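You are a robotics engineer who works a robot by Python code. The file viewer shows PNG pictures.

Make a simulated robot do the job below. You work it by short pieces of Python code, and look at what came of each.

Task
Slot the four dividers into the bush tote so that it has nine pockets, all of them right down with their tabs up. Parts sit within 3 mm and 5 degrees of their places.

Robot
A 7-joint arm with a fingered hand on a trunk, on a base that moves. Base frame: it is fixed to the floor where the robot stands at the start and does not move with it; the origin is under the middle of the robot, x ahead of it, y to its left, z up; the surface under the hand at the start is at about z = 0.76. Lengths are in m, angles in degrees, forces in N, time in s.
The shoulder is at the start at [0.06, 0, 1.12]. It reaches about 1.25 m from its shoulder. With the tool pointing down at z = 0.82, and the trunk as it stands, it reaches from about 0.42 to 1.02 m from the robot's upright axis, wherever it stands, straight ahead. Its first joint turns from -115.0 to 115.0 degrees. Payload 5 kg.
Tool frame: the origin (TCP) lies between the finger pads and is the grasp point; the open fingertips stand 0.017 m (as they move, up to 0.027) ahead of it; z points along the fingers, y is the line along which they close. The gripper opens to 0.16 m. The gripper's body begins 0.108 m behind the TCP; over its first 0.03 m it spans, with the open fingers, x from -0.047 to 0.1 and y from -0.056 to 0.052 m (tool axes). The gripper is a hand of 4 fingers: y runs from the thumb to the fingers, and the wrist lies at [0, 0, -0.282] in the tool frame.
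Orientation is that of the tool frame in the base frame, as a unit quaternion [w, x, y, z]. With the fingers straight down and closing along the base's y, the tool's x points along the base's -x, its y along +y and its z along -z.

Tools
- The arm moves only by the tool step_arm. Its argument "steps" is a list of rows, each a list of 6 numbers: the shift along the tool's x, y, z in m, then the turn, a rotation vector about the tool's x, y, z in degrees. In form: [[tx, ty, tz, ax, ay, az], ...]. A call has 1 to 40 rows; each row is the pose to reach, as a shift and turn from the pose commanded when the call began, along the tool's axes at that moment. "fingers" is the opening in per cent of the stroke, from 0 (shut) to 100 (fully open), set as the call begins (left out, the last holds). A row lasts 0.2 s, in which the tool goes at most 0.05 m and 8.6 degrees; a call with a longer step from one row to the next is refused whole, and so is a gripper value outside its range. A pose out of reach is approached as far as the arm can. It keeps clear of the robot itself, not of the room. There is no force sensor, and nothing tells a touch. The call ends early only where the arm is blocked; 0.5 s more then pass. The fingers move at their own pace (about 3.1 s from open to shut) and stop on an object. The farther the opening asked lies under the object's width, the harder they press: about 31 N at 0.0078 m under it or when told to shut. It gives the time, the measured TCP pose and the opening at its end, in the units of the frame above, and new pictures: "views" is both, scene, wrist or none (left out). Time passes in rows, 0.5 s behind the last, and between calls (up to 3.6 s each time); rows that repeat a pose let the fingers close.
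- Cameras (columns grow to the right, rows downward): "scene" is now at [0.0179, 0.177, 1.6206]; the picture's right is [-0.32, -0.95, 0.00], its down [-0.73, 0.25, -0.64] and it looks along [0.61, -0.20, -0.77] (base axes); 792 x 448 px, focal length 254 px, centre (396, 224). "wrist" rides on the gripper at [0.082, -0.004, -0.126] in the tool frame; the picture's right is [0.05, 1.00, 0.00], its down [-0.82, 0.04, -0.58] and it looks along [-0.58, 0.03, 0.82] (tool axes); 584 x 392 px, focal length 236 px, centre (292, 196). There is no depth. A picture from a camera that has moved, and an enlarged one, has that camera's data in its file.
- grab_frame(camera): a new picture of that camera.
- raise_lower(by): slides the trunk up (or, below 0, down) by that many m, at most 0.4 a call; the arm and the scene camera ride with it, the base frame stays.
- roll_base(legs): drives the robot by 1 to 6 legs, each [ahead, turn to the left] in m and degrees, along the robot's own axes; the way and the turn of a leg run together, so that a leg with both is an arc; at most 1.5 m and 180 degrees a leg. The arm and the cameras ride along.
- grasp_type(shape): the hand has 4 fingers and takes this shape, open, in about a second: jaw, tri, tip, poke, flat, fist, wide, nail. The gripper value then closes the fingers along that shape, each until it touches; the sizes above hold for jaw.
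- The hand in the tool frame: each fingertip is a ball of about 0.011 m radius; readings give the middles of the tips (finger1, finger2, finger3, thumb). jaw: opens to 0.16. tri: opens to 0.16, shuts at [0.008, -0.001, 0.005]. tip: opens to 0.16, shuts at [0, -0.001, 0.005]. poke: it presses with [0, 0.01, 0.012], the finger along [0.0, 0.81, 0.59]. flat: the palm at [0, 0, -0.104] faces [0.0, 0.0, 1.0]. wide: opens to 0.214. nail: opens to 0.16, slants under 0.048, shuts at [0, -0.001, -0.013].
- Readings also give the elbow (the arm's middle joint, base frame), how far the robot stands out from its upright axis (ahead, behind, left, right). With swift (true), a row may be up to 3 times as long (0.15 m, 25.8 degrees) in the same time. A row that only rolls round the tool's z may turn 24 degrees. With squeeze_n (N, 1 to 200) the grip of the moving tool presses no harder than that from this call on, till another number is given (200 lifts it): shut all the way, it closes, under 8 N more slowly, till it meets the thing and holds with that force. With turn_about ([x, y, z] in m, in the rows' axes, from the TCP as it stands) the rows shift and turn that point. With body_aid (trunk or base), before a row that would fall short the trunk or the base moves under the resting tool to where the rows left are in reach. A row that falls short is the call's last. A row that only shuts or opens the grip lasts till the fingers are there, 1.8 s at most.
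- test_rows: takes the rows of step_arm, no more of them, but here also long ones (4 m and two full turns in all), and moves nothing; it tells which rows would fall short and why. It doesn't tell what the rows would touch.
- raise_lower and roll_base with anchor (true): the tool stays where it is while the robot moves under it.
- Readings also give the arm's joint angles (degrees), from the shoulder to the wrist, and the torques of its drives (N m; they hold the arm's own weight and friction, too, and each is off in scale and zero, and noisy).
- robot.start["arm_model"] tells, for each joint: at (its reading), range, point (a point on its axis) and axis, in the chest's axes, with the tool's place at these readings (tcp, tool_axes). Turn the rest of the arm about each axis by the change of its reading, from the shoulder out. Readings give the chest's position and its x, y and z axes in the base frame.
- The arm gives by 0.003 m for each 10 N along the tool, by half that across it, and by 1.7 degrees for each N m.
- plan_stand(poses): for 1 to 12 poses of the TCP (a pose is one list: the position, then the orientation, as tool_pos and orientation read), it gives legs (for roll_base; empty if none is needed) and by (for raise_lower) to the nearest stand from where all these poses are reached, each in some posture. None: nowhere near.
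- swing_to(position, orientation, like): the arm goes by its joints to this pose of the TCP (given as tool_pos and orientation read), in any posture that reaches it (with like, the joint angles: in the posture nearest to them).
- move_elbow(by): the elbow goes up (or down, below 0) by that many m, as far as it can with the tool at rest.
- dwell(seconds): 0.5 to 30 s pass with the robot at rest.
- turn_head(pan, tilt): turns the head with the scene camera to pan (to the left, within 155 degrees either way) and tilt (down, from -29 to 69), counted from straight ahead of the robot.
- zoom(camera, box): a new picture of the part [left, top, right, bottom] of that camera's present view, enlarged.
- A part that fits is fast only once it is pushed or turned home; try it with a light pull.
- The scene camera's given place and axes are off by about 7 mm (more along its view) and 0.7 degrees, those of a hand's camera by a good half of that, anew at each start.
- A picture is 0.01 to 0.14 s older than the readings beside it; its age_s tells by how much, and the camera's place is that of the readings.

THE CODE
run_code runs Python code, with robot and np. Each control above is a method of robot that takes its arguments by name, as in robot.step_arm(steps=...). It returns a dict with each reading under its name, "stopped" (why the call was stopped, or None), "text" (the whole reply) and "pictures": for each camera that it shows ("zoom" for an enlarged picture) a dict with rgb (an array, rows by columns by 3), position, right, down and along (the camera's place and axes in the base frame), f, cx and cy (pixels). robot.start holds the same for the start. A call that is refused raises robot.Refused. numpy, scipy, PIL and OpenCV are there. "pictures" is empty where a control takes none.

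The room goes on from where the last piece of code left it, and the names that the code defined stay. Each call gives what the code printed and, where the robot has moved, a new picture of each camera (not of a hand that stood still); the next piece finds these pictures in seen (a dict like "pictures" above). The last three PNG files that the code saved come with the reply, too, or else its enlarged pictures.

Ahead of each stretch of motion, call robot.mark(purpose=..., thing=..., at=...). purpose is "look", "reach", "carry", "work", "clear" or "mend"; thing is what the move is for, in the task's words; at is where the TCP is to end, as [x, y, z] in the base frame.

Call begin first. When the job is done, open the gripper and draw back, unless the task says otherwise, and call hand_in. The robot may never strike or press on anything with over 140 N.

Request:
begin()

```text
The code runs in /workdir/runs/start0.
clock: 0.0
tool_pos: [0.6579, -0.1007, 1.102]
orientation: [0.001, 0.0, 1.0, 0.001]
width: 0.16
shape: jaw
fingertips: [[0.0304, 0.0902, 0.0071], [-0.0001, 0.0895, 0.0068], [-0.0303, 0.0905, 0.007], [-0.0011, -0.0915, 0.004]]
joint angles: [28.6, 18.4, 23.2, 103.6, -8.2, 59.6, -92.3]
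joint torques: [1.51, -28.16, 3.43, -14.48, 0.0, 0.08, -0.14]
elbow: [0.2381, -0.0785, 1.5797]
trunk travel left (down, up): [-0.475, 0.515]
robot x, y, heading: [0.0002, -0.0004, 0.0]
stands out: [0.711, 0.31, 0.35, 0.35]
chest position: [0.0004, -0.0002, 1.12]
chest axes: [[1.0, 0.0, -0.0001], [0.0, 1.0, 0.0], [0.0001, 0.0, 1.0]]
head pan, tilt: [-18.6, 50.2]
at 0 s; pictures: scene, wrist
```

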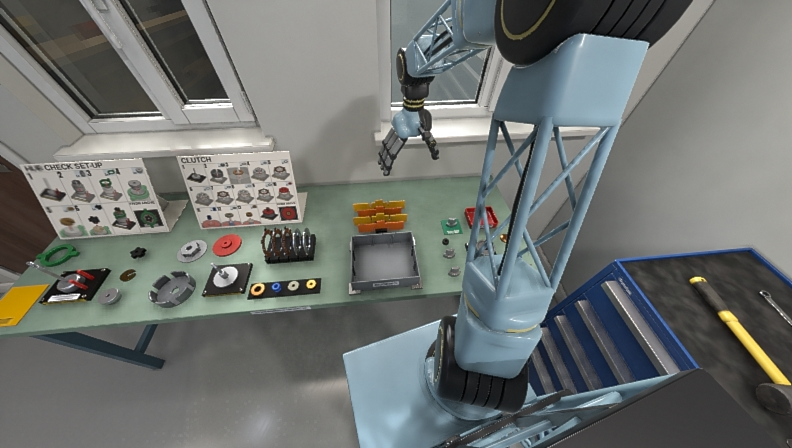

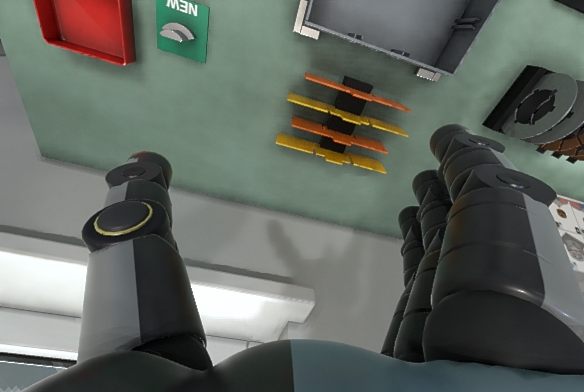

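```python
print(robot.start.keys())
for k,v in robot.start['pictures'].items():
    print(k,{a:b for a,b in v.items() if a!='rgb'})
print(robot.start['arm_model'])
z1=robot.zoom(camera='scene',box=[330,185,440,305])
z2=robot.zoom(camera='wrist',box=[260,50,430,190])
z3=robot.zoom(camera='wrist',box=[280,0,510,100])
for z in (z1,z2,z3):
    print({a:b for a,b in z['pictures']['zoom'].items() if a!='rgb'}, z['pictures']['zoom']['rgb'].shape)
```

```text
dict_keys(['stopped', 'text', 'clock', 'tool_pos', 'orientation', 'width', 'shape', 'fingertips', 'joint angles', 'joint torques', 'elbow', 'trunk travel left (down, up)', 'robot x, y, heading', 'stands out', 'chest position', 'chest axes', 'head pan, tilt', 'pictures', 'arm_model'])
scene {'position': array([0.0179, 0.177 , 1.6206]), 'right': array([-0.3194, -0.9476,  0.    ]), 'down': array([-0.7276,  0.2452, -0.6407]), 'along': array([ 0.6071, -0.2046, -0.7678]), 'f': 254.2, 'cx': 396.0, 'cy': 224.0, 'age_s': 0.014}
wrist {'position': array([ 0.5774, -0.1055,  1.2292]), 'right': array([-0.0527,  0.9987,  0.0014]), 'down': array([0.816 , 0.0422, 0.5764]), 'along': array([ 0.5756,  0.0315, -0.8171]), 'f': 236.0, 'cx': 292.0, 'cy': 196.0, 'age_s': 0.021}
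{'at': [28.63, 18.44, 23.19, 103.62, -8.24, 59.59, -92.33], 'range': [[-112.0, 112.0], [-18.0, 155.0], [-147.0, 147.0], [2.0, 147.0], [-164.0, 164.0], [-115.0, 115.0], [-172.0, 172.0]], 'point': [[0.0599, 0.0, -0.0999], [0.0599, 0.0, 0.0001], [0.1015, -0.0227, 0.1421], [0.2397, -0.0788, 0.4611], [0.3882, -0.091, 0.4233], [0.6582, -0.1018, 0.2648], [0.6583, -0.1017, 0.1948]], 'axis': [[0.0001, 0.0, -1.0], [0.4792, 0.8777, 0.0], [0.2776, -0.1516, 0.9487], [0.1125, 0.9858, 0.1246], [0.8619, -0.0344, -0.506], [0.0405, 0.9992, 0.001], [0.0003, 0.001, -1.0]], 'slides': [False, False, False, False, False, False, False], 'tcp': [0.6583, -0.1015, -0.0169], 'tool_axes': [[-1.0, -0.0001, -0.0003], [-0.0001, 1.0, 0.001], [0.0003, 0.001, -1.0]]}
{'position': array([0.0179, 0.177 , 1.6206]), 'right': array([-0.3194, -0.9476,  0.    ]), 'down': array([-0.7276,  0.2452, -0.6407]), 'along': array([ 0.6071, -0.2046, -0.7678]), 'f': 949.1, 'cx': 437.1, 'cy': 145.6, 'age_s': 0.014} (448, 792, 3)
{'position': array([ 0.5774, -0.1055,  1.2292]), 'right': array([-0.0527,  0.9987,  0.0014]), 'down': array([0.816 , 0.0422, 0.5764]), 'along': array([ 0.5756,  0.0315, -0.8171]), 'f': 660.9, 'cx': 143.6, 'cy': 408.8, 'age_s': 0.021} (392, 584, 3)
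{'position': array([ 0.5774, -0.1055,  1.2292]), 'right': array([-0.0527,  0.9987,  0.0014]), 'down': array([0.816 , 0.0422, 0.5764]), 'along': array([ 0.5756,  0.0315, -0.8171]), 'f': 599.3, 'cx': 30.5, 'cy': 497.7, 'age_s': 0.021} (392, 584, 3)
at 0 s; pictures: 002_zoom.png, 003_zoom.png, 004_zoom.png
```

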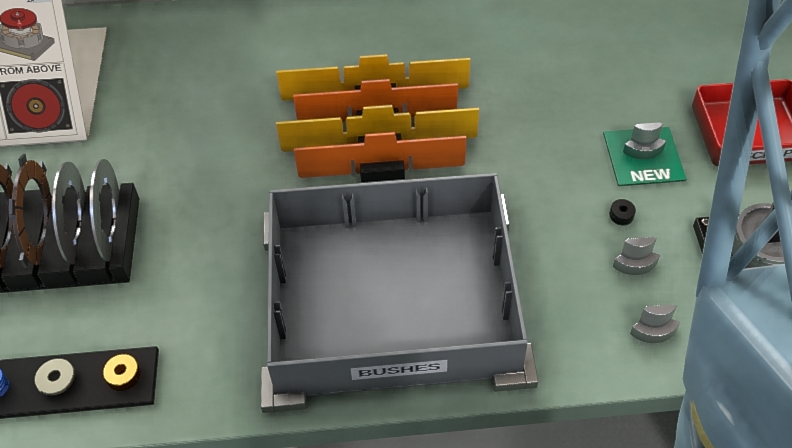

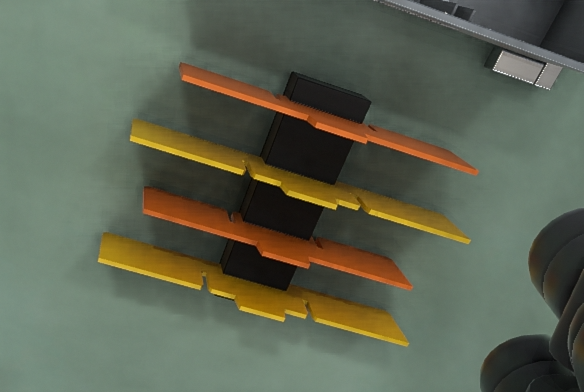

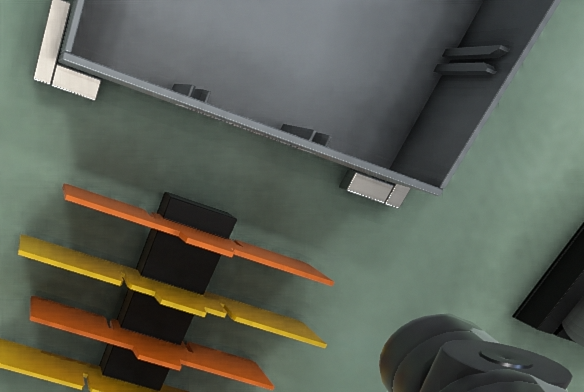

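```python
import pickle
from PIL import Image
def save(p,name): Image.fromarray(p['rgb']).save(name)
def info(p): return {a:b for a,b in p.items() if a!='rgb'}
S1=robot.zoom(camera='scene',box=[345,195,417,236])['pictures']['zoom']
S2=robot.zoom(camera='scene',box=[335,225,435,305])['pictures']['zoom']
W1=robot.zoom(camera='wrist',box=[270,66,416,180])['pictures']['zoom']
for p in (S1,S2,W1): print(info(p))
```

```text
{'position': array([0.0179, 0.177 , 1.6206]), 'right': array([-0.3194, -0.9476,  0.    ]), 'down': array([-0.7276,  0.2452, -0.6407]), 'along': array([ 0.6071, -0.2046, -0.7678]), 'f': 2777.8, 'cx': 559.9, 'cy': 316.9, 'age_s': 0.014}
{'position': array([0.0179, 0.177 , 1.6206]), 'right': array([-0.3194, -0.9476,  0.    ]), 'down': array([-0.7276,  0.2452, -0.6407]), 'along': array([ 0.6071, -0.2046, -0.7678]), 'f': 1423.6, 'cx': 457.6, 'cy': -5.6, 'age_s': 0.014}
{'position': array([ 0.5774, -0.1055,  1.2292]), 'right': array([-0.0527,  0.9987,  0.0014]), 'down': array([0.816 , 0.0422, 0.5764]), 'along': array([ 0.5756,  0.0315, -0.8171]), 'f': 811.6, 'cx': 116.6, 'cy': 447.0, 'age_s': 0.021}
at 0 s; pictures: 005_zoom.png, 006_zoom.png, 007_zoom.png
```

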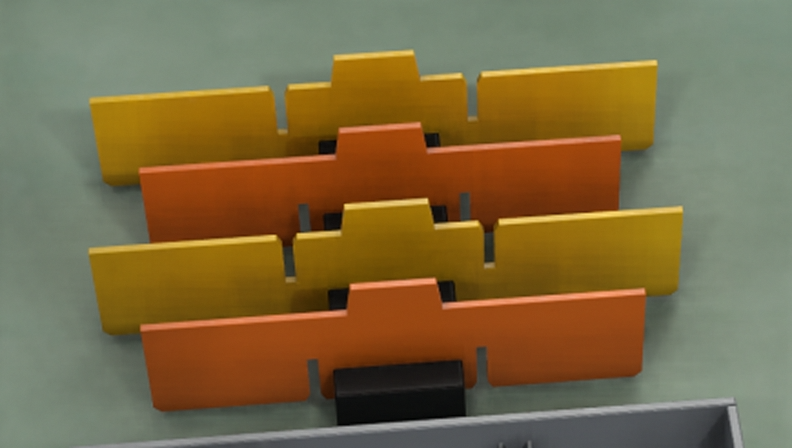

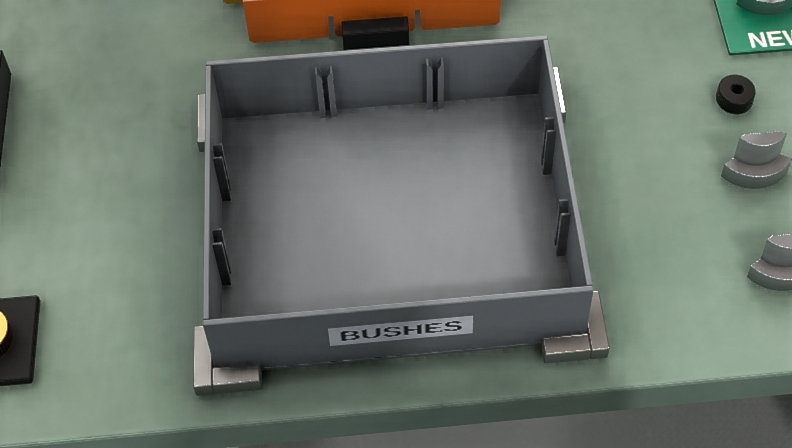

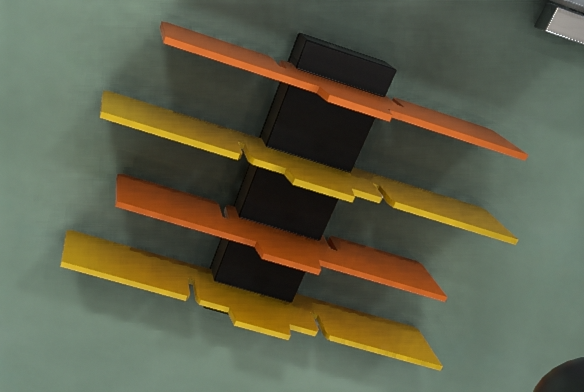

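```python
def ray(p,u,v):
    d=np.array(p['along'])+np.array(p['right'])*(u-p['cx'])/p['f']+np.array(p['down'])*(v-p['cy'])/p['f']
    return np.array(p['position']),d/np.linalg.norm(d)
def tri(obs):
    A=np.zeros((3,3));b=np.zeros(3);rs=[]
    for p,u,v in obs:
        o,d=ray(p,u,v);M=np.eye(3)-np.outer(d,d);A+=M;b+=M@o;rs.append((o,M))
    X=np.linalg.solve(A,b)
    return X,[round(float(np.linalg.norm(M@(X-o))),4) for o,M in rs]
def onz(p,u,v,z):
    o,d=ray(p,u,v);return o+d*(z-o[2])/d[2]
def proj(p,X):
    q=np.array(X)-p['position'];zz=q@p['along']
    return np.array([p['cx']+p['f']*(q@p['right'])/zz,p['cy']+p['f']*(q@p['down'])/zz])
np.set_printoptions(precision=4,suppress=True)
pts={'O1-':((644,290),(162,39)),'O1+':((141,326),(527,157)),'Y1-':((682,208),(101,116)),'Y1+':((90,250),(517,241)),
'O2-':((620,137),(117,204)),'O2+':((140,169),(446,298)),'Y2-':((657,61),(62,265)),'Y2+':((90,99),(441,368)),
'O1t-':((436,280),(328,100)),'O1t+':((349,284),(390,119)),'Y1t-':((428,200),(292,183)),'Y1t+':((343,204),(352,201)),
'O2t-':((420,124),(260,257)),'O2t+':((338,128),(320,272)),'Y2t-':((414,51),(233,324)),'Y2t+':((333,55),(289,337))}
for k,(s,w) in pts.items(): print(k,*tri([(S1,*s),(W1,*w)]))
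W3=z3['pictures']['zoom']
print('far right',tri([(S2,547,38),(W3,60,57)]))
print('far left',tri([(S2,207,63),(W3,441,194)]))
for z in (0.82,0.83):
  for n,uv in dict(fr=(547,38),fl=(207,63),nl=(204,322),nr=(592,287)).items(): print(z,n,onz(S2,*uv,z))
```

```text
O1- [ 0.6402 -0.0744  0.8303] [0.0083, 0.0083]
O1+ [0.6859 0.109  0.8229] [0.0083, 0.0083]
Y1- [ 0.6732 -0.1008  0.8324] [0.0076, 0.0076]
Y1+ [0.7293 0.1191 0.8216] [0.0085, 0.0085]
O2- [ 0.7152 -0.0909  0.8319] [0.0081, 0.0081]
O2+ [0.7639 0.0914 0.8214] [0.0089, 0.0089]
Y2- [ 0.7471 -0.1177  0.8352] [0.008, 0.008]
Y2+ [0.8092 0.102  0.8191] [0.0089, 0.0089]
O1t- [0.6604 0.0013 0.8397] [0.0078, 0.0078]
O1t+ [0.6679 0.0321 0.8393] [0.0086, 0.0086]
Y1t- [ 0.6993 -0.0078  0.8389] [0.0084, 0.0084]
Y1t+ [0.7072 0.0233 0.8382] [0.0088, 0.0088]
O2t- [ 0.7385 -0.0169  0.8377] [0.0091, 0.0091]
O2t+ [0.7448 0.0147 0.8389] [0.0091, 0.0091]
Y2t- [ 0.7772 -0.0258  0.8377] [0.0091, 0.0091]
Y2t+ [0.784  0.0057 0.8379] [0.0095, 0.0095]
far right (array([ 0.5723, -0.0832,  0.8427]), [0.0076, 0.0076])
far left (array([0.6269, 0.147 , 0.8371]), [0.0074, 0.0074])
0.82 fr [ 0.5921 -0.0839  0.82  ]
0.82 fl [0.6477 0.151  0.82  ]
0.82 nl [0.4523 0.195  0.82  ]
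0.82 nr [ 0.3983 -0.0399  0.82  ]
0.83 fr [ 0.5849 -0.0806  0.83  ]
0.83 fl [0.6398 0.1513 0.83  ]
0.83 nl [0.4468 0.1948 0.83  ]
0.83 nr [ 0.3936 -0.0372  0.83  ]
at 0 s; pictures: none, as the robot has not moved
```

```python
H1=robot.zoom(camera='scene',box=[350,95,470,185])['pictures']['zoom']
G1=robot.zoom(camera='wrist',box=[430,0,500,47])['pictures']['zoom']
G2=robot.zoom(camera='scene',box=[364,230,424,264])['pictures']['zoom']
```

```text
at 0 s; pictures: 008_zoom.png, 009_zoom.png, 010_zoom.png
```

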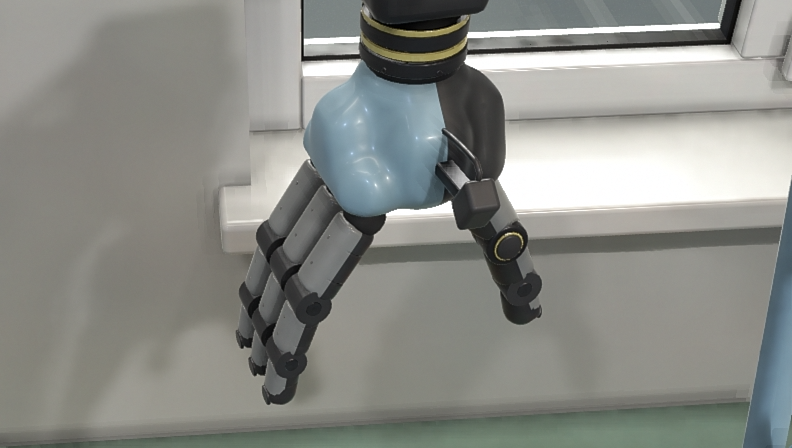

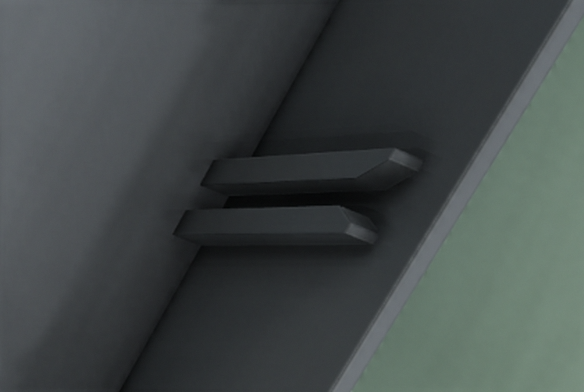

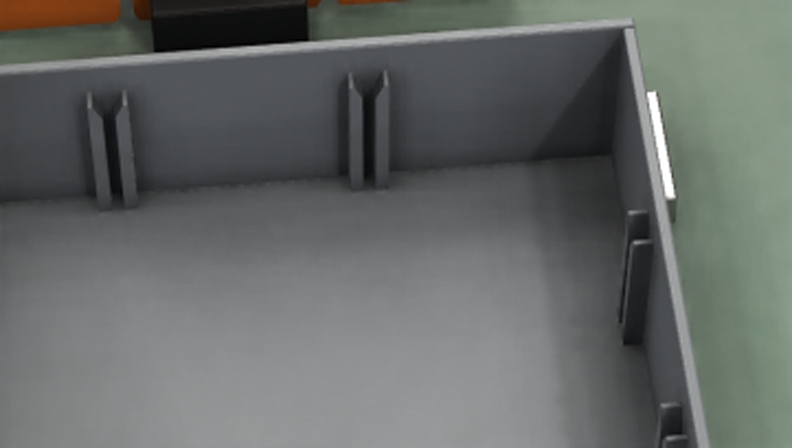

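```python
import cv2, os
SZ={'scene':(792,448,254.2),'wrist':(584,392,236.0)}
def mosaic(cam,box,s=4):
    W,H,f0=SZ[cam]; l,t,r,b=box
    w,h=W/s,H/s
    ow,oh=int((r-l)*s),int((b-t)*s)
    out=np.zeros((oh,ow,3),np.float32);wt=np.zeros((oh,ow),np.float32)
    F=f0*s;CX=(W/2-l)*s;CY=(H/2-t)*s
    nx=max(1,int(np.ceil((r-l-4)/(w-4))));ny=max(1,int(np.ceil((b-t-4)/(h-4))))
    for x in (np.linspace(l,r-w,nx) if nx>1 else [(l+r-w)/2]):
        for y in (np.linspace(t,b-h,ny) if ny>1 else [(t+b-h)/2]):
            x=min(max(x,0),W-w);y=min(max(y,0),H-h)
            p=robot.zoom(camera=cam,box=[float(x),float(y),float(x+w),float(y+h)])['pictures']['zoom']
            k=F/p['f']
            M=np.array([[k,0,(0.5-p['cx'])*k+CX-0.5],[0,k,(0.5-p['cy'])*k+CY-0.5]])
            m=cv2.warpAffine(np.ones(p['rgb'].shape[:2],np.float32),M,(ow,oh))
            out+=cv2.warpAffine(p['rgb'].astype(np.float32),M,(ow,oh));wt+=m
    q=dict(p);q.update(rgb=(out/np.maximum(wt,1e-3)[...,None]).clip(0,255).astype(np.uint8),f=F,cx=CX,cy=CY,cam=cam)
    return q
def crop(p,box,k=1,gamma=1.0):
    l,t,r,b=[int(v) for v in box]
    im=p['rgb'];M=np.array([[k,0,(0.5-l)*k-0.5],[0,k,(0.5-t)*k-0.5]],float)
    o=cv2.warpAffine(im,M,(int((r-l)*k),int((b-t)*k)),flags=cv2.INTER_CUBIC)
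    if gamma!=1: o=(255*(o/255.)**gamma).astype(np.uint8)
    q=dict(p);q.update(rgb=o,f=p['f']*k,cx=(p['cx']-l)*k,cy=(p['cy']-t)*k);return q
MS0=mosaic('scene',[335,190,435,305],8)
MW0=mosaic('wrist',[265,0,515,185],5)
MH0=mosaic('scene',[365,95,455,185],8)
MF0=mosaic('wrist',[60,110,560,290],3)
save(MS0,'ms0.png');save(MW0,'mw0.png');save(MF0,'mf0.png')
print(info(MS0),info(MW0))
```

```text
{'position': array([0.0179, 0.177 , 1.6206]), 'right': array([-0.3194, -0.9476,  0.    ]), 'down': array([-0.7276,  0.2452, -0.6407]), 'along': array([ 0.6071, -0.2046, -0.7678]), 'f': 2033.6, 'cx': 488.0, 'cy': 272.0, 'age_s': 0.014, 'cam': 'scene'} {'position': array([ 0.5774, -0.1055,  1.2292]), 'right': array([-0.0527,  0.9987,  0.0014]), 'down': array([0.816 , 0.0422, 0.5764]), 'along': array([ 0.5756,  0.0315, -0.8171]), 'f': 1180.0, 'cx': 135.0, 'cy': 980.0, 'age_s': 0.021, 'cam': 'wrist'}
at 0 s; pictures: ms0.png, mw0.png, mf0.png
```

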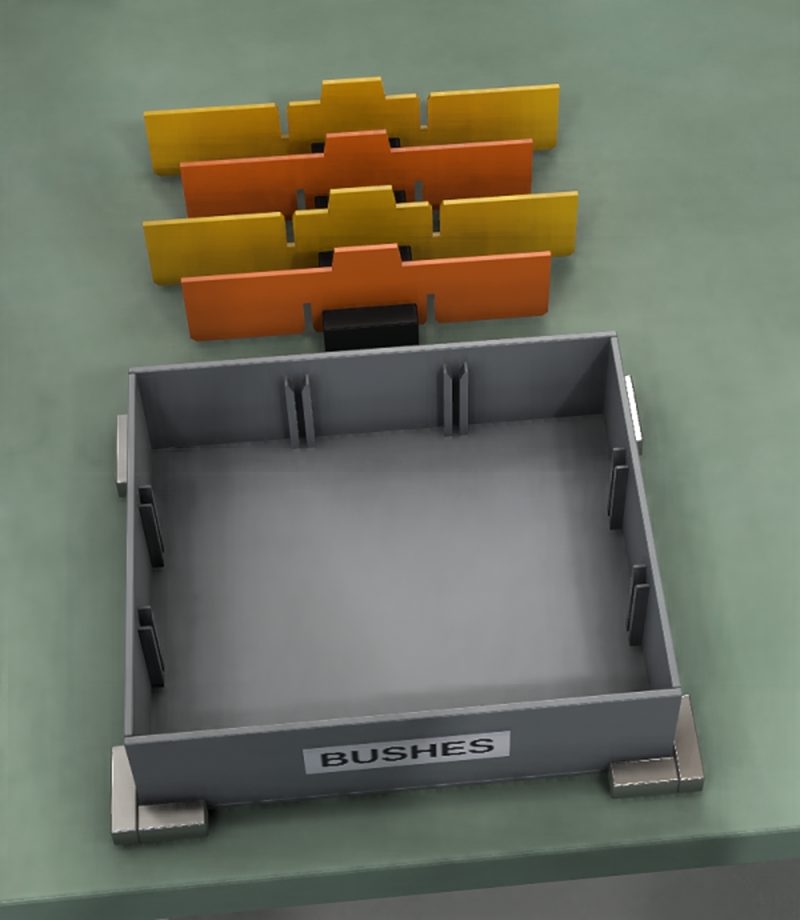

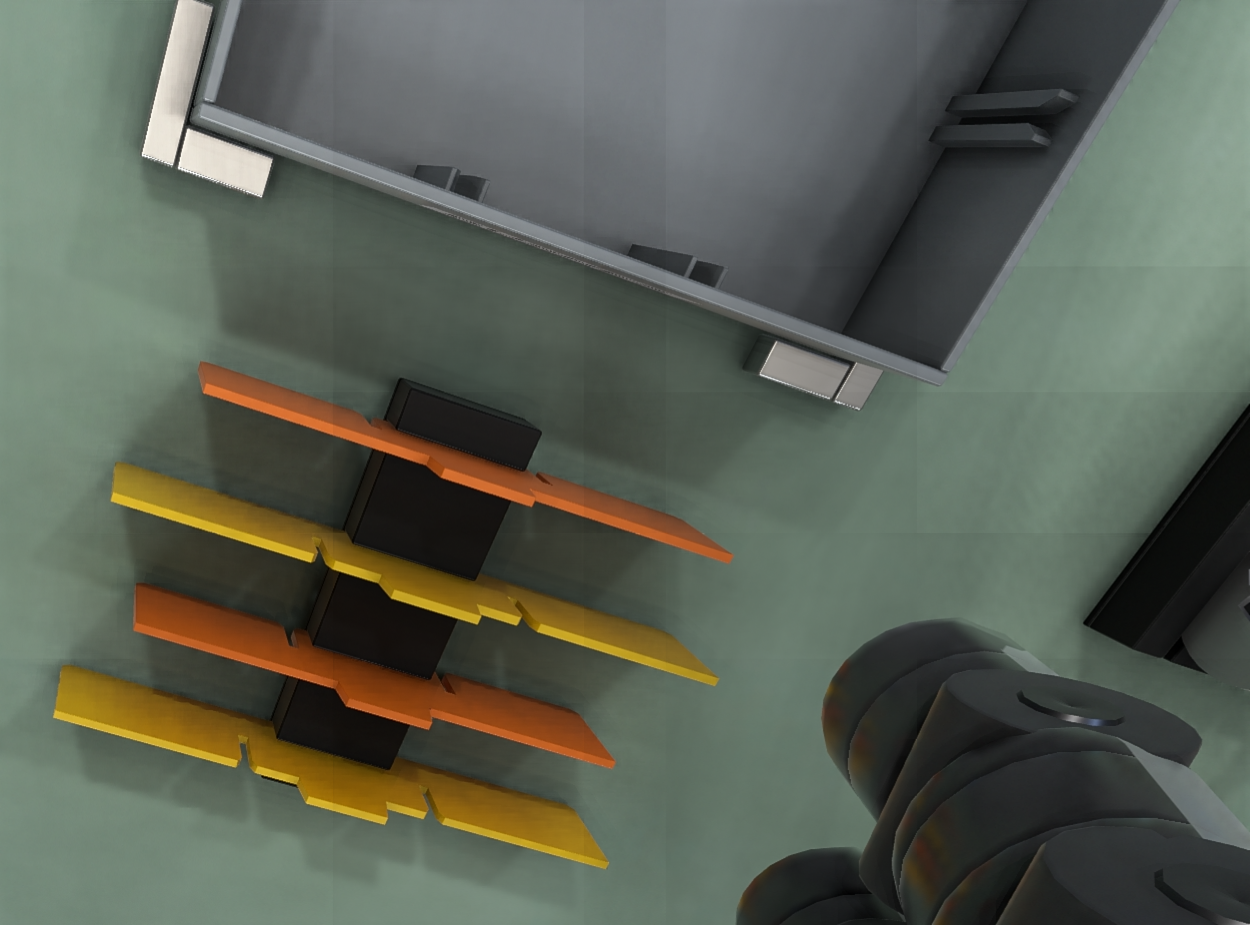

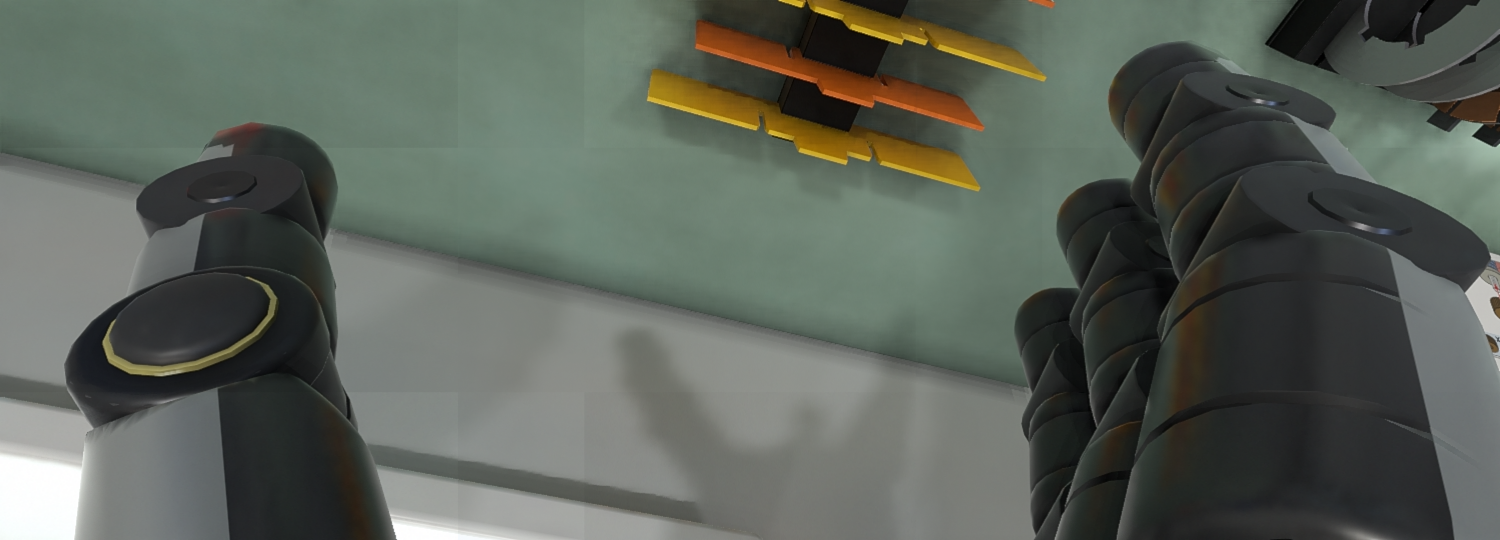

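```python
from scipy.spatial.transform import Rotation as Rot, Slerp
def q2R(q): return Rot.from_quat([q[1],q[2],q[3],q[0]]).as_matrix()
def Rdown(yaw):  # yaw: heading of tool y in base, deg
    a=np.radians(yaw);y=np.array([np.cos(a),np.sin(a),0]);z=np.array([0,0,-1.]);return np.c_[np.cross(y,z),y,z]
CMD={'p':np.array(robot.start['tool_pos']),'R':Rdown(90)}
LAST={'r':robot.start}
def rows_for(poses):
    return [list(map(float,np.r_[CMD['R'].T@(p-CMD['p']),Rot.from_matrix(CMD['R'].T@R).as_rotvec(degrees=True)])) for p,R in poses]
def show(r):
    print('stopped',r['stopped'],'t',r['clock'],'pos',r['tool_pos'],'q',r['orientation'],'w',r['width'])
    print(' tips',r['fingertips']);print(' joints',r['joint angles'],'tq',r['joint torques'],'chest',r['chest position'])
def run(poses,**kw):
    r=robot.step_arm(steps=rows_for(poses),**kw)
    if r['stopped'] is None: CMD['p'],CMD['R']=np.array(poses[-1][0]),poses[-1][1]
    else: print(r['text'])
    LAST['r']=r;show(r);return r
def line(p1,R1,n,p0=None,R0=None,ease=True):
    p0=CMD['p'] if p0 is None else p0;R0=CMD['R'] if R0 is None else R0
    rv=Rot.from_matrix(R0.T@R1).as_rotvec();o=[]
    for i in range(1,n+1):
        t=i/n;s=(0.5*t+0.5*(3*t*t-2*t**3)) if ease else t
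        o.append((p0+(np.array(p1)-p0)*s,R0@Rot.from_rotvec(rv*s).as_matrix()))
    return o
R_START=robot.start
tgt=np.array([0.778,-0.010,0.97])
path=line(tgt,Rdown(-14),17)
print(robot.test_rows(steps=rows_for(path))['text'])
robot.mark(purpose='reach',thing='far yellow divider',at=[0.78,-0.01,0.838])
r=robot.grasp_type(shape='tip');show(r)
r=run(path,fingers=10)
```

```text
every row is in reach
fingertips at the last pose, as now bent (base frame): [[0.873, -0.003, 0.964], [0.866, -0.032, 0.964], [0.859, -0.061, 0.964], [0.689, 0.012, 0.967]]
stopped None t 0.9 pos [0.6579, -0.1006, 1.1021] q [0.001, 0.0, 1.0, 0.001] w 0.16
 tips [[0.0303, 0.1239, -0.0145], [-0.0001, 0.0895, 0.0068], [-0.0296, 0.1242, -0.0138], [-0.0007, -0.0922, 0.0044]]
 joints [28.6, 18.4, 23.2, 103.6, -8.2, 59.6, -92.3] tq [1.84, -27.49, 3.02, -15.28, 0.04, -0.06, -0.02] chest [0.0004, -0.0002, 1.12]
stopped None t 5.0 pos [0.7769, -0.0078, 0.9707] q [0.002, 0.788, 0.616, 0.001] w 0.017
 tips [[0.0298, 0.1203, -0.0114], [-0.0008, 0.018, 0.0056], [-0.0295, 0.1255, -0.0151], [0.0003, -0.0208, 0.0042]]
 joints [0.8, 35.6, 0.2, 92.1, -0.3, 52.1, 13.5] tq [0.79, -39.96, -0.16, -13.53, -0.18, -0.28, -0.1] chest [0.0003, 0.0, 1.12]
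at 5 s; pictures: scene, wrist
```

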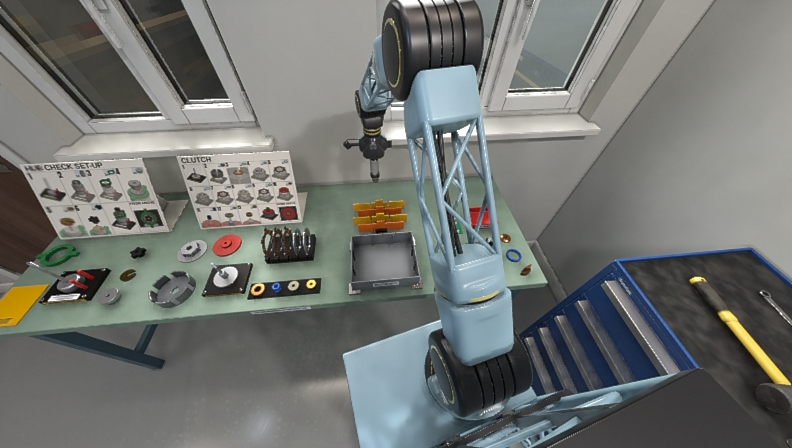

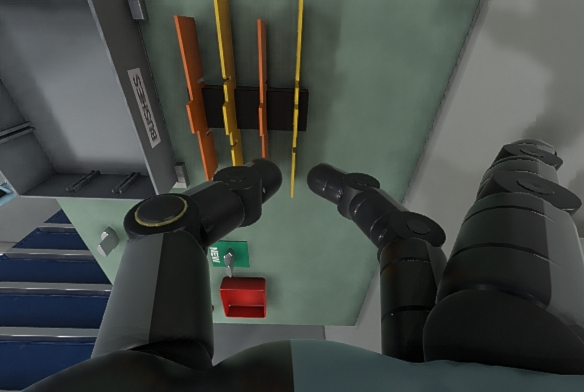

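```python
r=robot.grab_frame(camera='wrist');print(r['text']);print(info(r['pictures']['wrist']))
MW1=mosaic('wrist',[0,0,350,230],4)
MF1=mosaic('wrist',[100,120,584,392],3)
MS1=mosaic('scene',[335,110,435,305],6)
save(MW1,'mw1.png');save(MF1,'mf1.png');save(MS1,'ms1.png')
print(info(MW1),info(MS1))
```

```text
taken
{'position': array([0.7925, 0.071 , 1.0969]), 'right': array([ 0.9813, -0.1923,  0.0045]), 'down': array([-0.1594, -0.8002,  0.578 ]), 'along': array([-0.1076, -0.568 , -0.816 ]), 'f': 236.0, 'cx': 292.0, 'cy': 196.0, 'age_s': 0.022}
{'position': array([0.7925, 0.071 , 1.0969]), 'right': array([ 0.9813, -0.1923,  0.0045]), 'down': array([-0.1594, -0.8002,  0.578 ]), 'along': array([-0.1076, -0.568 , -0.816 ]), 'f': 944.0, 'cx': 1168.0, 'cy': 784.0, 'age_s': 0.022, 'cam': 'wrist'} {'position': array([0.0178, 0.1773, 1.6206]), 'right': array([-0.3194, -0.9476,  0.0002]), 'down': array([-0.7276,  0.2451, -0.6408]), 'along': array([ 0.6072, -0.2048, -0.7677]), 'f': 1525.1999999999998, 'cx': 366.0, 'cy': 684.0, 'age_s': 0.016, 'cam': 'scene'}
at 5 s; pictures: mw1.png, mf1.png, ms1.png
```

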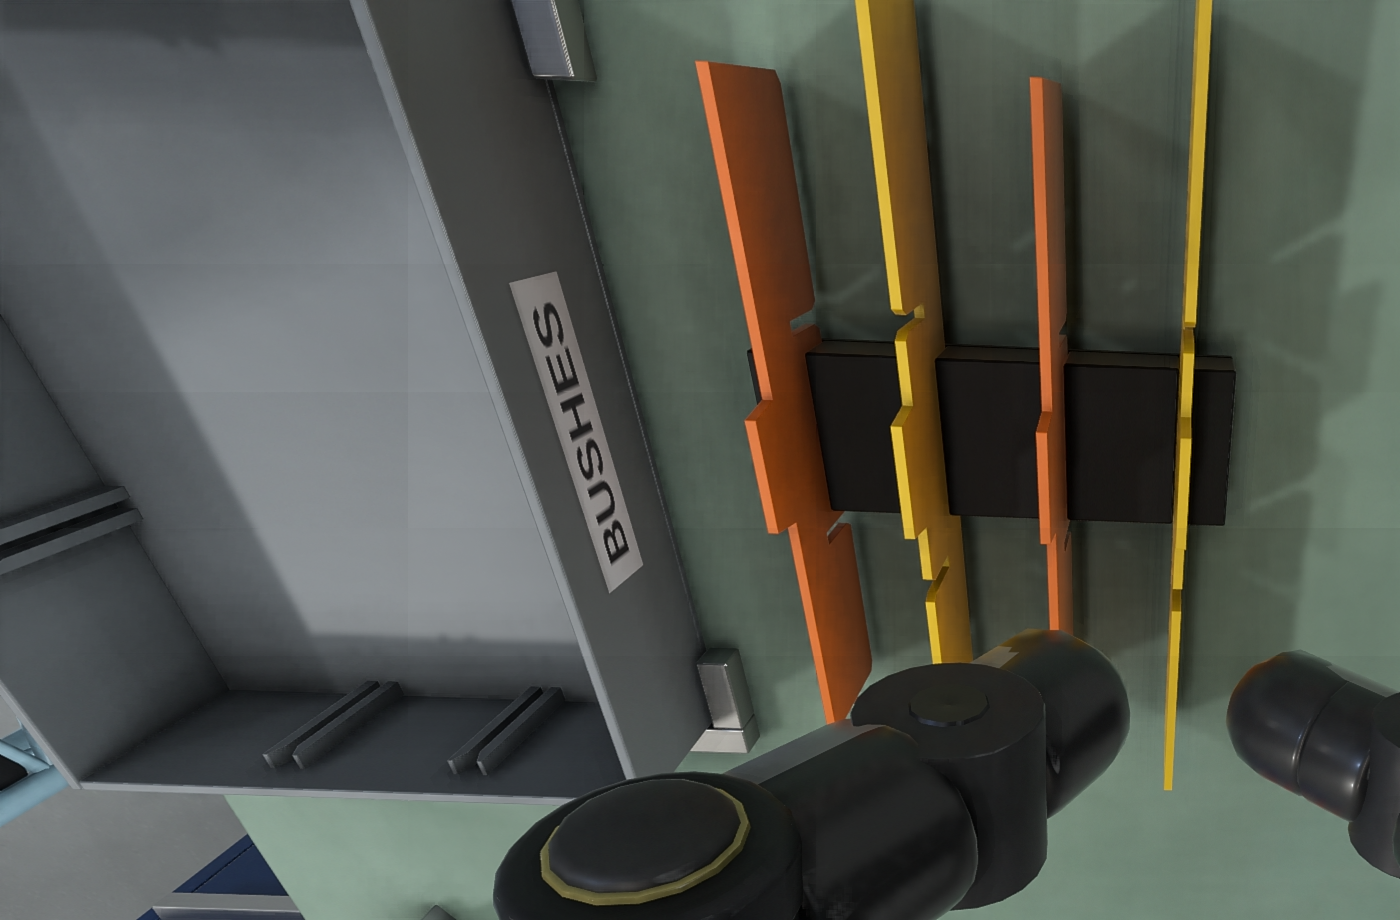

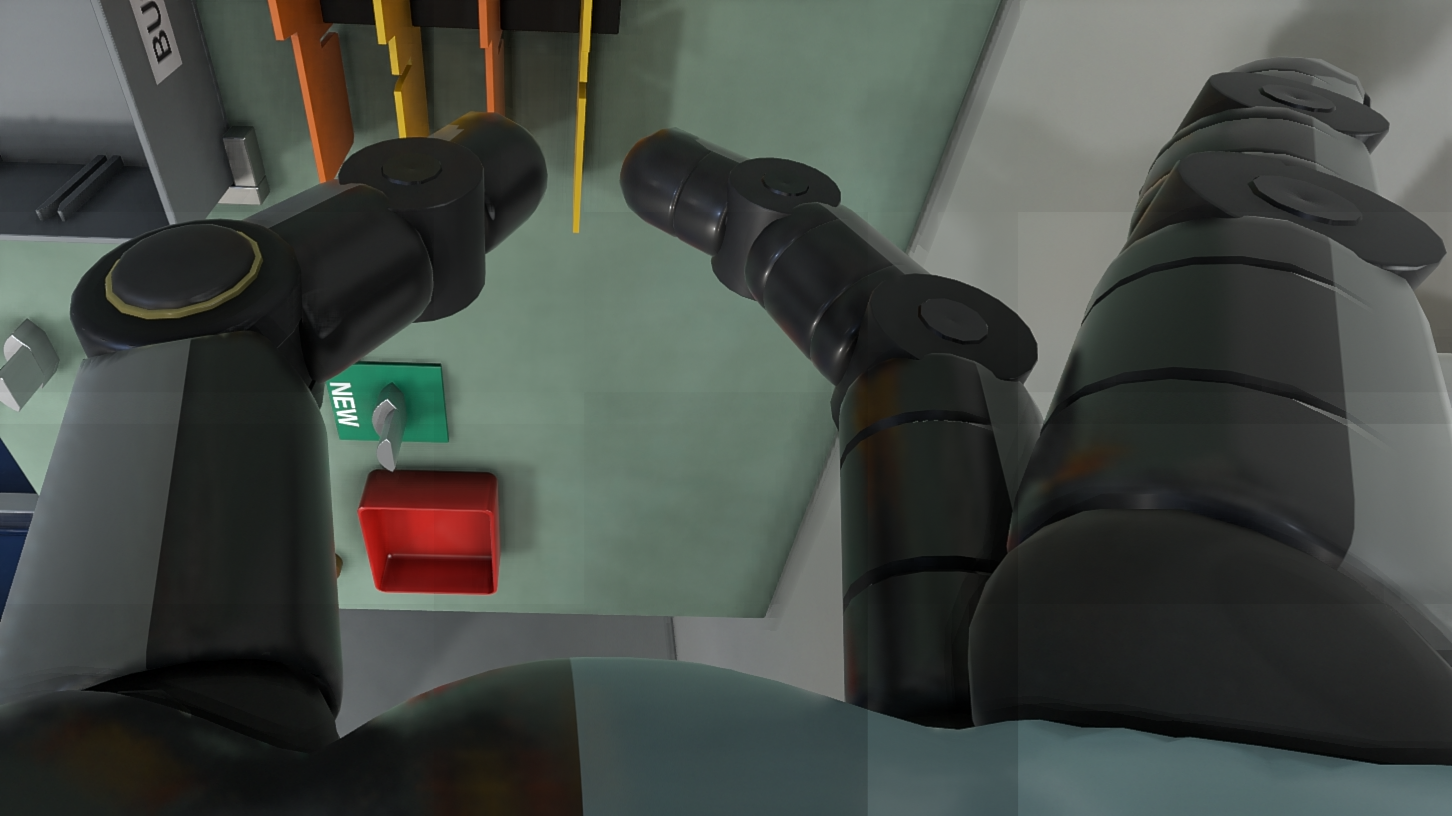

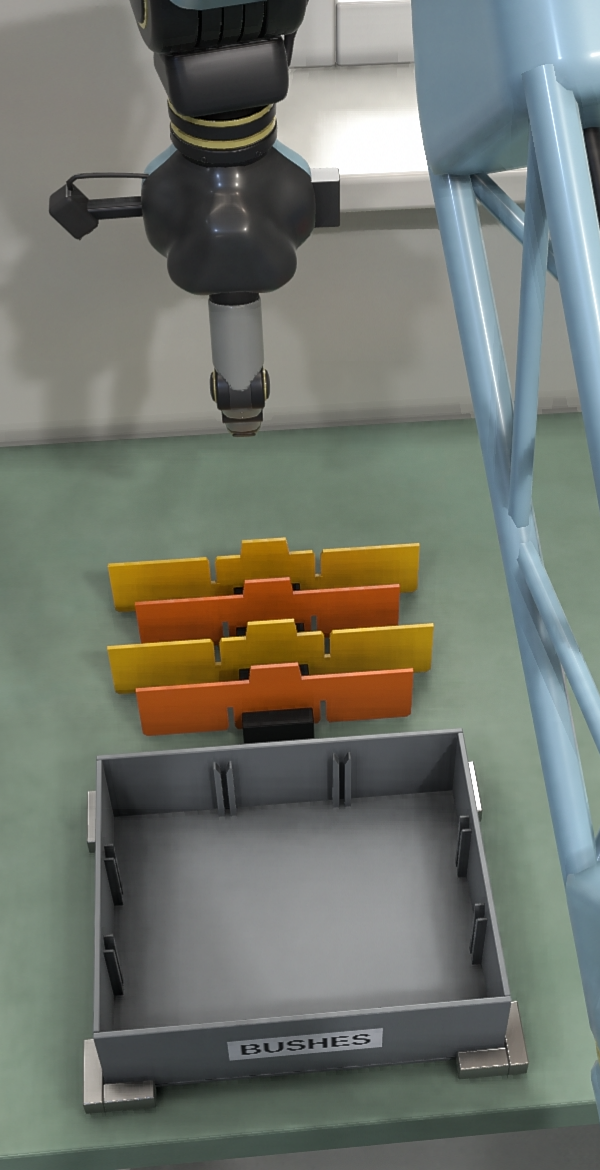

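```python
from scipy.optimize import least_squares
from scipy.ndimage import map_coordinates, gaussian_filter
def corr(p,P):
    k='s' if p['cam']=='scene' else 'w'
    R0=np.c_[p['right'],p['down'],p['along']]
    R=R0@Rot.from_rotvec([P[k+'rx'],P[k+'ry'],P[k+'rz']],degrees=True).as_matrix()
    q=dict(p);q.update(position=np.array(p['position'])+R0@np.array([P[k+'tx'],P[k+'ty'],P[k+'tz']]),right=R[:,0],down=R[:,1],along=R[:,2]);return q
def projN(p,X):
    q=np.atleast_2d(X)-p['position'];zz=q@p['along']
    return np.c_[p['cx']+p['f']*(q@p['right'])/zz,p['cy']+p['f']*(q@p['down'])/zz]
def Rz(a): return Rot.from_euler('z',a,degrees=True).as_matrix()
P=dict(srx=0,sry=0,srz=0,stx=0,sty=0,stz=0,wrx=0,wry=0,wrz=0,wtx=0,wty=0,wtz=0,
 Tx=0.515,Ty=0.05,Tyaw=-13.3,A=0.1,B=0.12,tw=0.003,ztop=0.83,zfl=0.763,zrib=0.82,rd=0.008,gu=0.032,gv=0.038,gap=0.0045,rw=0.004,
 LY=0.114,LO=0.094,th=0.003,tabw=0.016,tabh=0.015,hb=0.055,zb=0.825)
for n,(x,y) in dict(O1=(0.664,0.017),Y1=(0.703,0.008),O2=(0.742,-0.001),Y2=(0.78,-0.01)).items():
    P[n+'x']=x;P[n+'y']=y;P[n+'yaw']=-13.5;P[n+'lean']=0
PRI={k:(0,s) for k,s in dict(srx=.5,sry=.5,srz=.5,stx=.005,sty=.005,stz=.009,wrx=.3,wry=.3,wrz=.3,wtx=.003,wty=.003,wtz=.005).items()}
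for n in ('O1','Y1','O2','Y2'): PRI[n+'lean']=(0,1.5)
def TO(P,u,v,z): return np.array([P['Tx'],P['Ty'],0])+Rz(P['Tyaw'])@np.array([u,v,z])
def DV(P,n,u,v,z):  # z from body top
    return np.array([P[n+'x'],P[n+'y'],P['zb']])+Rz(P[n+'yaw'])@Rot.from_euler('y',P[n+'lean'],degrees=True).as_matrix()@np.array([u,v,z])
def dend(n,s,su=0): return lambda P: DV(P,n,su*P['th']/2,s*P['L'+n[0]],0)
def dtab(n,s,su=0): return lambda P: DV(P,n,su*P['th']/2,s*P['tabw'],P['tabh'])
def tcor(a,b): return lambda P: TO(P,a*P['A'],b*P['B'],P['ztop'])
def tflo(a,b): return lambda P: TO(P,a*(P['A']-P['tw']),b*(P['B']-P['tw']),P['zfl'])
S1['cam']='scene';S2['cam']='scene';W1['cam']='wrist'
OBS=[]
for k,(s,w) in pts.items():
    n=k[:2];sg=1 if k[-1]=='+' else -1
    OBS.append((S1,(dtab if 't' in k else dend)(n,sg),s,2.))
for f,uv in [(dend('O1',-1),(205,390)),(dend('O1',1),(731,559)),(dend('Y1',-1),(112,497)),(dend('Y1',1),(717,682)),(dend('O2',-1),(135,627)),(dend('O2',1),(613,764)),(dend('Y2',-1),(54,714)),(dend('Y2',1),(607,865)),
  (dtab('O1',-1),(441,473)),(dtab('O1',1),(533,502)),(dtab('Y1',-1),(391,594)),(dtab('Y1',1),(477,620)),(dtab('O2',-1),(345,703)),(dtab('O2',1),(430,725)),(dtab('Y2',-1),(305,800)),(dtab('Y2',1),(386,821)),
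  (tcor(1,-1),(193,115)),(tcor(1,1),(943,386))]: OBS.append((MW0,f,uv,2.))
for f,uv in [(dend('O1',1),(702.5,61.5)),(dtab('O1',1),(750.5,419)),(dtab('O1',-1),(773,533)),(dtab('Y1',1),(896.5,426)),(dtab('Y1',-1),(910.5,538.5)),(dend('O2',1),(1036.5,77)),(dtab('O2',1),(1041.5,432)),(dtab('O2',-1),(1045.5,543)),
  (dtab('Y2',1),(1185.5,439)),(dtab('Y2',-1),(1181,549)),(dend('Y2',-1),(1168,790)),(tcor(-1,-1),(75,788)),(tflo(-1,-1),(229,688))]: OBS.append((MW1,f,uv,2.))
for f,uv in [(tcor(1,1),(129,369)),(tcor(1,-1),(616,332)),(tcor(-1,-1),(681,692)),(tcor(-1,1),(125,741)),(tflo(1,1),(153,449)),(tflo(1,-1),(603,414))]: OBS.append((MS0,f,uv,2.))
def solve(P,free,resfun,pri=PRI,loss='soft_l1'):
    sc=np.array([1. if any(t in k for t in('yaw','lean','rx','ry','rz')) else 0.003 for k in free])
    def f(x):
        Q=dict(P);Q.update(zip(free,x*sc))
        return np.r_[resfun(Q),[(Q[k]-pri[k][0])/pri[k][1] for k in free if k in pri]]
    s=least_squares(f,np.array([P[k] for k in free])/sc,loss=loss)
    Q=dict(P);Q.update(zip(free,s.x*sc))
    C=np.linalg.pinv(s.jac.T@s.jac);return Q,dict(zip(free,np.sqrt(np.diag(C))*sc))
def respts(Q): return np.concatenate([(projN(corr(p,Q),f(Q))[0]-uv)/s for p,f,uv,s in OBS])
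free=[k for k in P if k not in('tw','zrib','rd','gu','gv','gap','rw','th','hb')]
P,SD=solve(P,free,respts)
for k in free: print(k,round(P[k],4),'+-',round(SD[k],4))
print(np.round(respts(P)*2,1))
def intool(p,r):
    R=q2R(r['orientation']);q=dict(p);q.update(position=R.T@(p['position']-np.array(r['tool_pos'])),right=R.T@p['right'],down=R.T@p['down'],along=R.T@p['along']);return q
c=intool(corr(MF1,P),LAST['r']);print(info(c))
def onx(p,u,v,x):
    o,d=ray(p,u,v);return o+d*(x-o[0])/d[0]
for n,uv,x in [('thumb ball',(490,172),0),('th dip',(411,168),0.0145),('th pip',(184,268),0.016),('f ball',(668,177),0),('f dip',(786,183),0.012),('f pip',(953,320),0.014)]: print(n,onx(c,*uv,x))
print(projN(c,np.array(LAST['r']['fingertips'])))
```

```text
srx -0.5411 +- 0.2356
sry 0.8096 +- 0.211
srz -0.0269 +- 0.2733
stx 0.0007 +- 0.0042
sty 0.0016 +- 0.0043
stz -0.0032 +- 0.0073
wrx 0.0109 +- 0.2091
wry -0.3412 +- 0.2241
wrz -0.3006 +- 0.2571
wtx -0.0003 +- 0.0014
wty 0.0007 +- 0.0025
wtz 0.0011 +- 0.0034
Tx 0.501 +- 0.002
Ty 0.0474 +- 0.0017
Tyaw -13.263 +- 0.3088
A 0.0991 +- 0.0009
B 0.1192 +- 0.001
ztop 0.8281 +- 0.0045
zfl 0.7625 +- 0.0049
LY 0.1146 +- 0.0009
LO 0.0948 +- 0.0007
tabw 0.0161 +- 0.0002
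tabh 0.0151 +- 0.0005
zb 0.8126 +- 0.0045
O1x 0.6619 +- 0.0011
O1y 0.0095 +- 0.001
O1yaw -13.1531 +- 0.3748
O1lean -0.3158 +- 1.168
Y1x 0.7006 +- 0.0009
Y1y 0.0003 +- 0.0009
Y1yaw -13.118 +- 0.3652
Y1lean 0.3863 +- 1.2475
O2x 0.7395 +- 0.0007
O2y -0.0088 +- 0.0008
O2yaw -13.1881 +- 0.3823
O2lean -0.0019 +- 1.1939
Y2x 0.7783 +- 0.0007
Y2y -0.0181 +- 0.0007
Y2yaw -13.112 +- 0.3749
Y2lean 0.2162 +- 1.2626
[-0.3 -0.6  0.5  0.1 -0.2 -0.5 -0.9 -0.1 -0.7 -0.7 -0.1  0.1 -0.5  0.3
  0.1  0.5 -0.2 -1.1  0.8  1.1  0.3 -0.7  1.3  1.2  0.7 -0.5  0.6  1.1
 -0.   0.   0.7  1.4 -0.2 -1.  -1.5  0.9 -0.8 -0.2 -0.9  0.  -0.3 -0.6
 -0.8  1.3 -0.8 -0.5 -1.   0.2  1.   0.2  0.6  1.   0.4  0.1  1.6  0.6
  1.7 -0.8 -0.2  1.2  0.8 -0.5 -0.7  0.1  5.5 -1.4 -1.8 -0.3 -1.3 -0.5
 -0.6  0.6  0.8  0.2 -0.3 -0.1 -0.1  0.2 -0.9  0.   0.1 -0.6  0.4  0.5
  0.6 -1.1 -0.1  0.2  0.7 -0.7 -0.   0.7  1.9  1.1 -0.2 -1.7 -0.2 -1.1
 -0.2  0.9 -0.4  0.9 -2.1 -0.5  0.3 -0.6]
{'position': array([ 0.0789, -0.0036, -0.1258]), 'right': array([0.0511, 0.9986, 0.0077]), 'down': array([-0.8154,  0.0463, -0.5769]), 'along': array([-0.5766,  0.0232,  0.8167]), 'f': 708.0, 'cx': 576.0, 'cy': 228.0, 'age_s': 0.022, 'cam': 'wrist'}
thumb ball [ 0.     -0.0191  0.0053]
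th dip [ 0.0145 -0.03   -0.0188]
th pip [ 0.016  -0.0545 -0.0505]
f ball [0.     0.0195 0.0068]
f dip [ 0.012   0.0379 -0.0135]
f pip [ 0.014   0.0519 -0.052 ]
[[1269.6751  112.8383]
 [ 661.1509  182.6136]
 [1140.1359  366.323 ]
 [ 481.306   172.9827]]
at 5 s; pictures: none, as the robot has not moved
```

```python
# tool pose from the camera's reading (less noisy than tool_pos)
am=robot.start['arm_model'];w0=robot.start['pictures']['wrist']
Rc0=np.c_[w0['right'],w0['down'],w0['along']]
Rch=np.array(robot.start['chest axes']).T
Rt0=Rch@np.array(am['tool_axes']).T
RCT=Rot.from_matrix(Rt0.T@Rc0).as_matrix(); PCT=np.array([0.0818,-0.0039,-0.1261])
print(Rt0.T@(w0['position']-(np.array(robot.start['chest position'])+Rch@am['tcp'])));print(RCT.T)
def toolpose(p):
    R=Rot.from_matrix(np.c_[p['right'],p['down'],p['along']]).as_matrix()@RCT.T
    return np.array(p['position'])-R@PCT,R
def ypr(R,yaw=None):
    yaw=np.degrees(np.arctan2(R[1,1],R[0,1])) if yaw is None else yaw
    return round(yaw,2),Rot.from_matrix(Rdown(yaw).T@R).as_rotvec(degrees=True).round(2)
for p in (MW0,MW1): t,R=toolpose(p);print(t,ypr(R))
def camtool(p,P):
    t,R=toolpose(p);c=corr(p,P);c.update(position=R.T@(c['position']-t),right=R.T@c['right'],down=R.T@c['down'],along=R.T@c['along']);return c
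def sphere_outline(c,X,r,n=72):
    d=np.array(X)-c['position'];D=np.linalg.norm(d);d/=D
    a=np.cross(d,c['down']);a/=np.linalg.norm(a);b=np.cross(d,a);s=r/D;th=np.linspace(0,2*np.pi,n)
    return projN(c,c['position']+d*np.sqrt(1-s*s)+s*(np.outer(np.cos(th),a)+np.outer(np.sin(th),b)))
def drawpoly(im,uv,col=(0,255,255)):
    cv2.polylines(im,[np.round((uv-0.5)*16).astype(np.int32)],False,col,1,cv2.LINE_AA,4)
ims=[]
for p,tips,box in [(MF0,robot.start['fingertips'],[180,80,380,280]),(MF0,robot.start['fingertips'],[980,20,1280,370]),(MF1,LAST['r']['fingertips'],[400,80,760,260])]:
    q=crop(p,box,2,0.6);c=camtool(q,P);im=q['rgb'].copy()
    for X in tips: drawpoly(im,sphere_outline(c,X,0.011))
    ims.append(im)
cv=np.zeros((760,1320,3),np.uint8);cv[:400,:400]=ims[0];cv[:700,720:]=ims[1];cv[400:,:720]=ims[2]
Image.fromarray(cv).save('tips.png')
```

```text
[ 0.0813 -0.0037 -0.1262]
[[ 0.0526  0.9986 -0.0004]
 [-0.8162  0.0427 -0.5762]
 [-0.5754  0.0306  0.8173]]
[ 0.6592 -0.1015  1.1031] (np.float64(90.01), array([-0.06, -0.01,  0.  ]))
[ 0.7768 -0.0097  0.971 ] (np.float64(-14.1), array([-0.24, -0.12,  0.  ]))
at 5 s; pictures: tips.png
```

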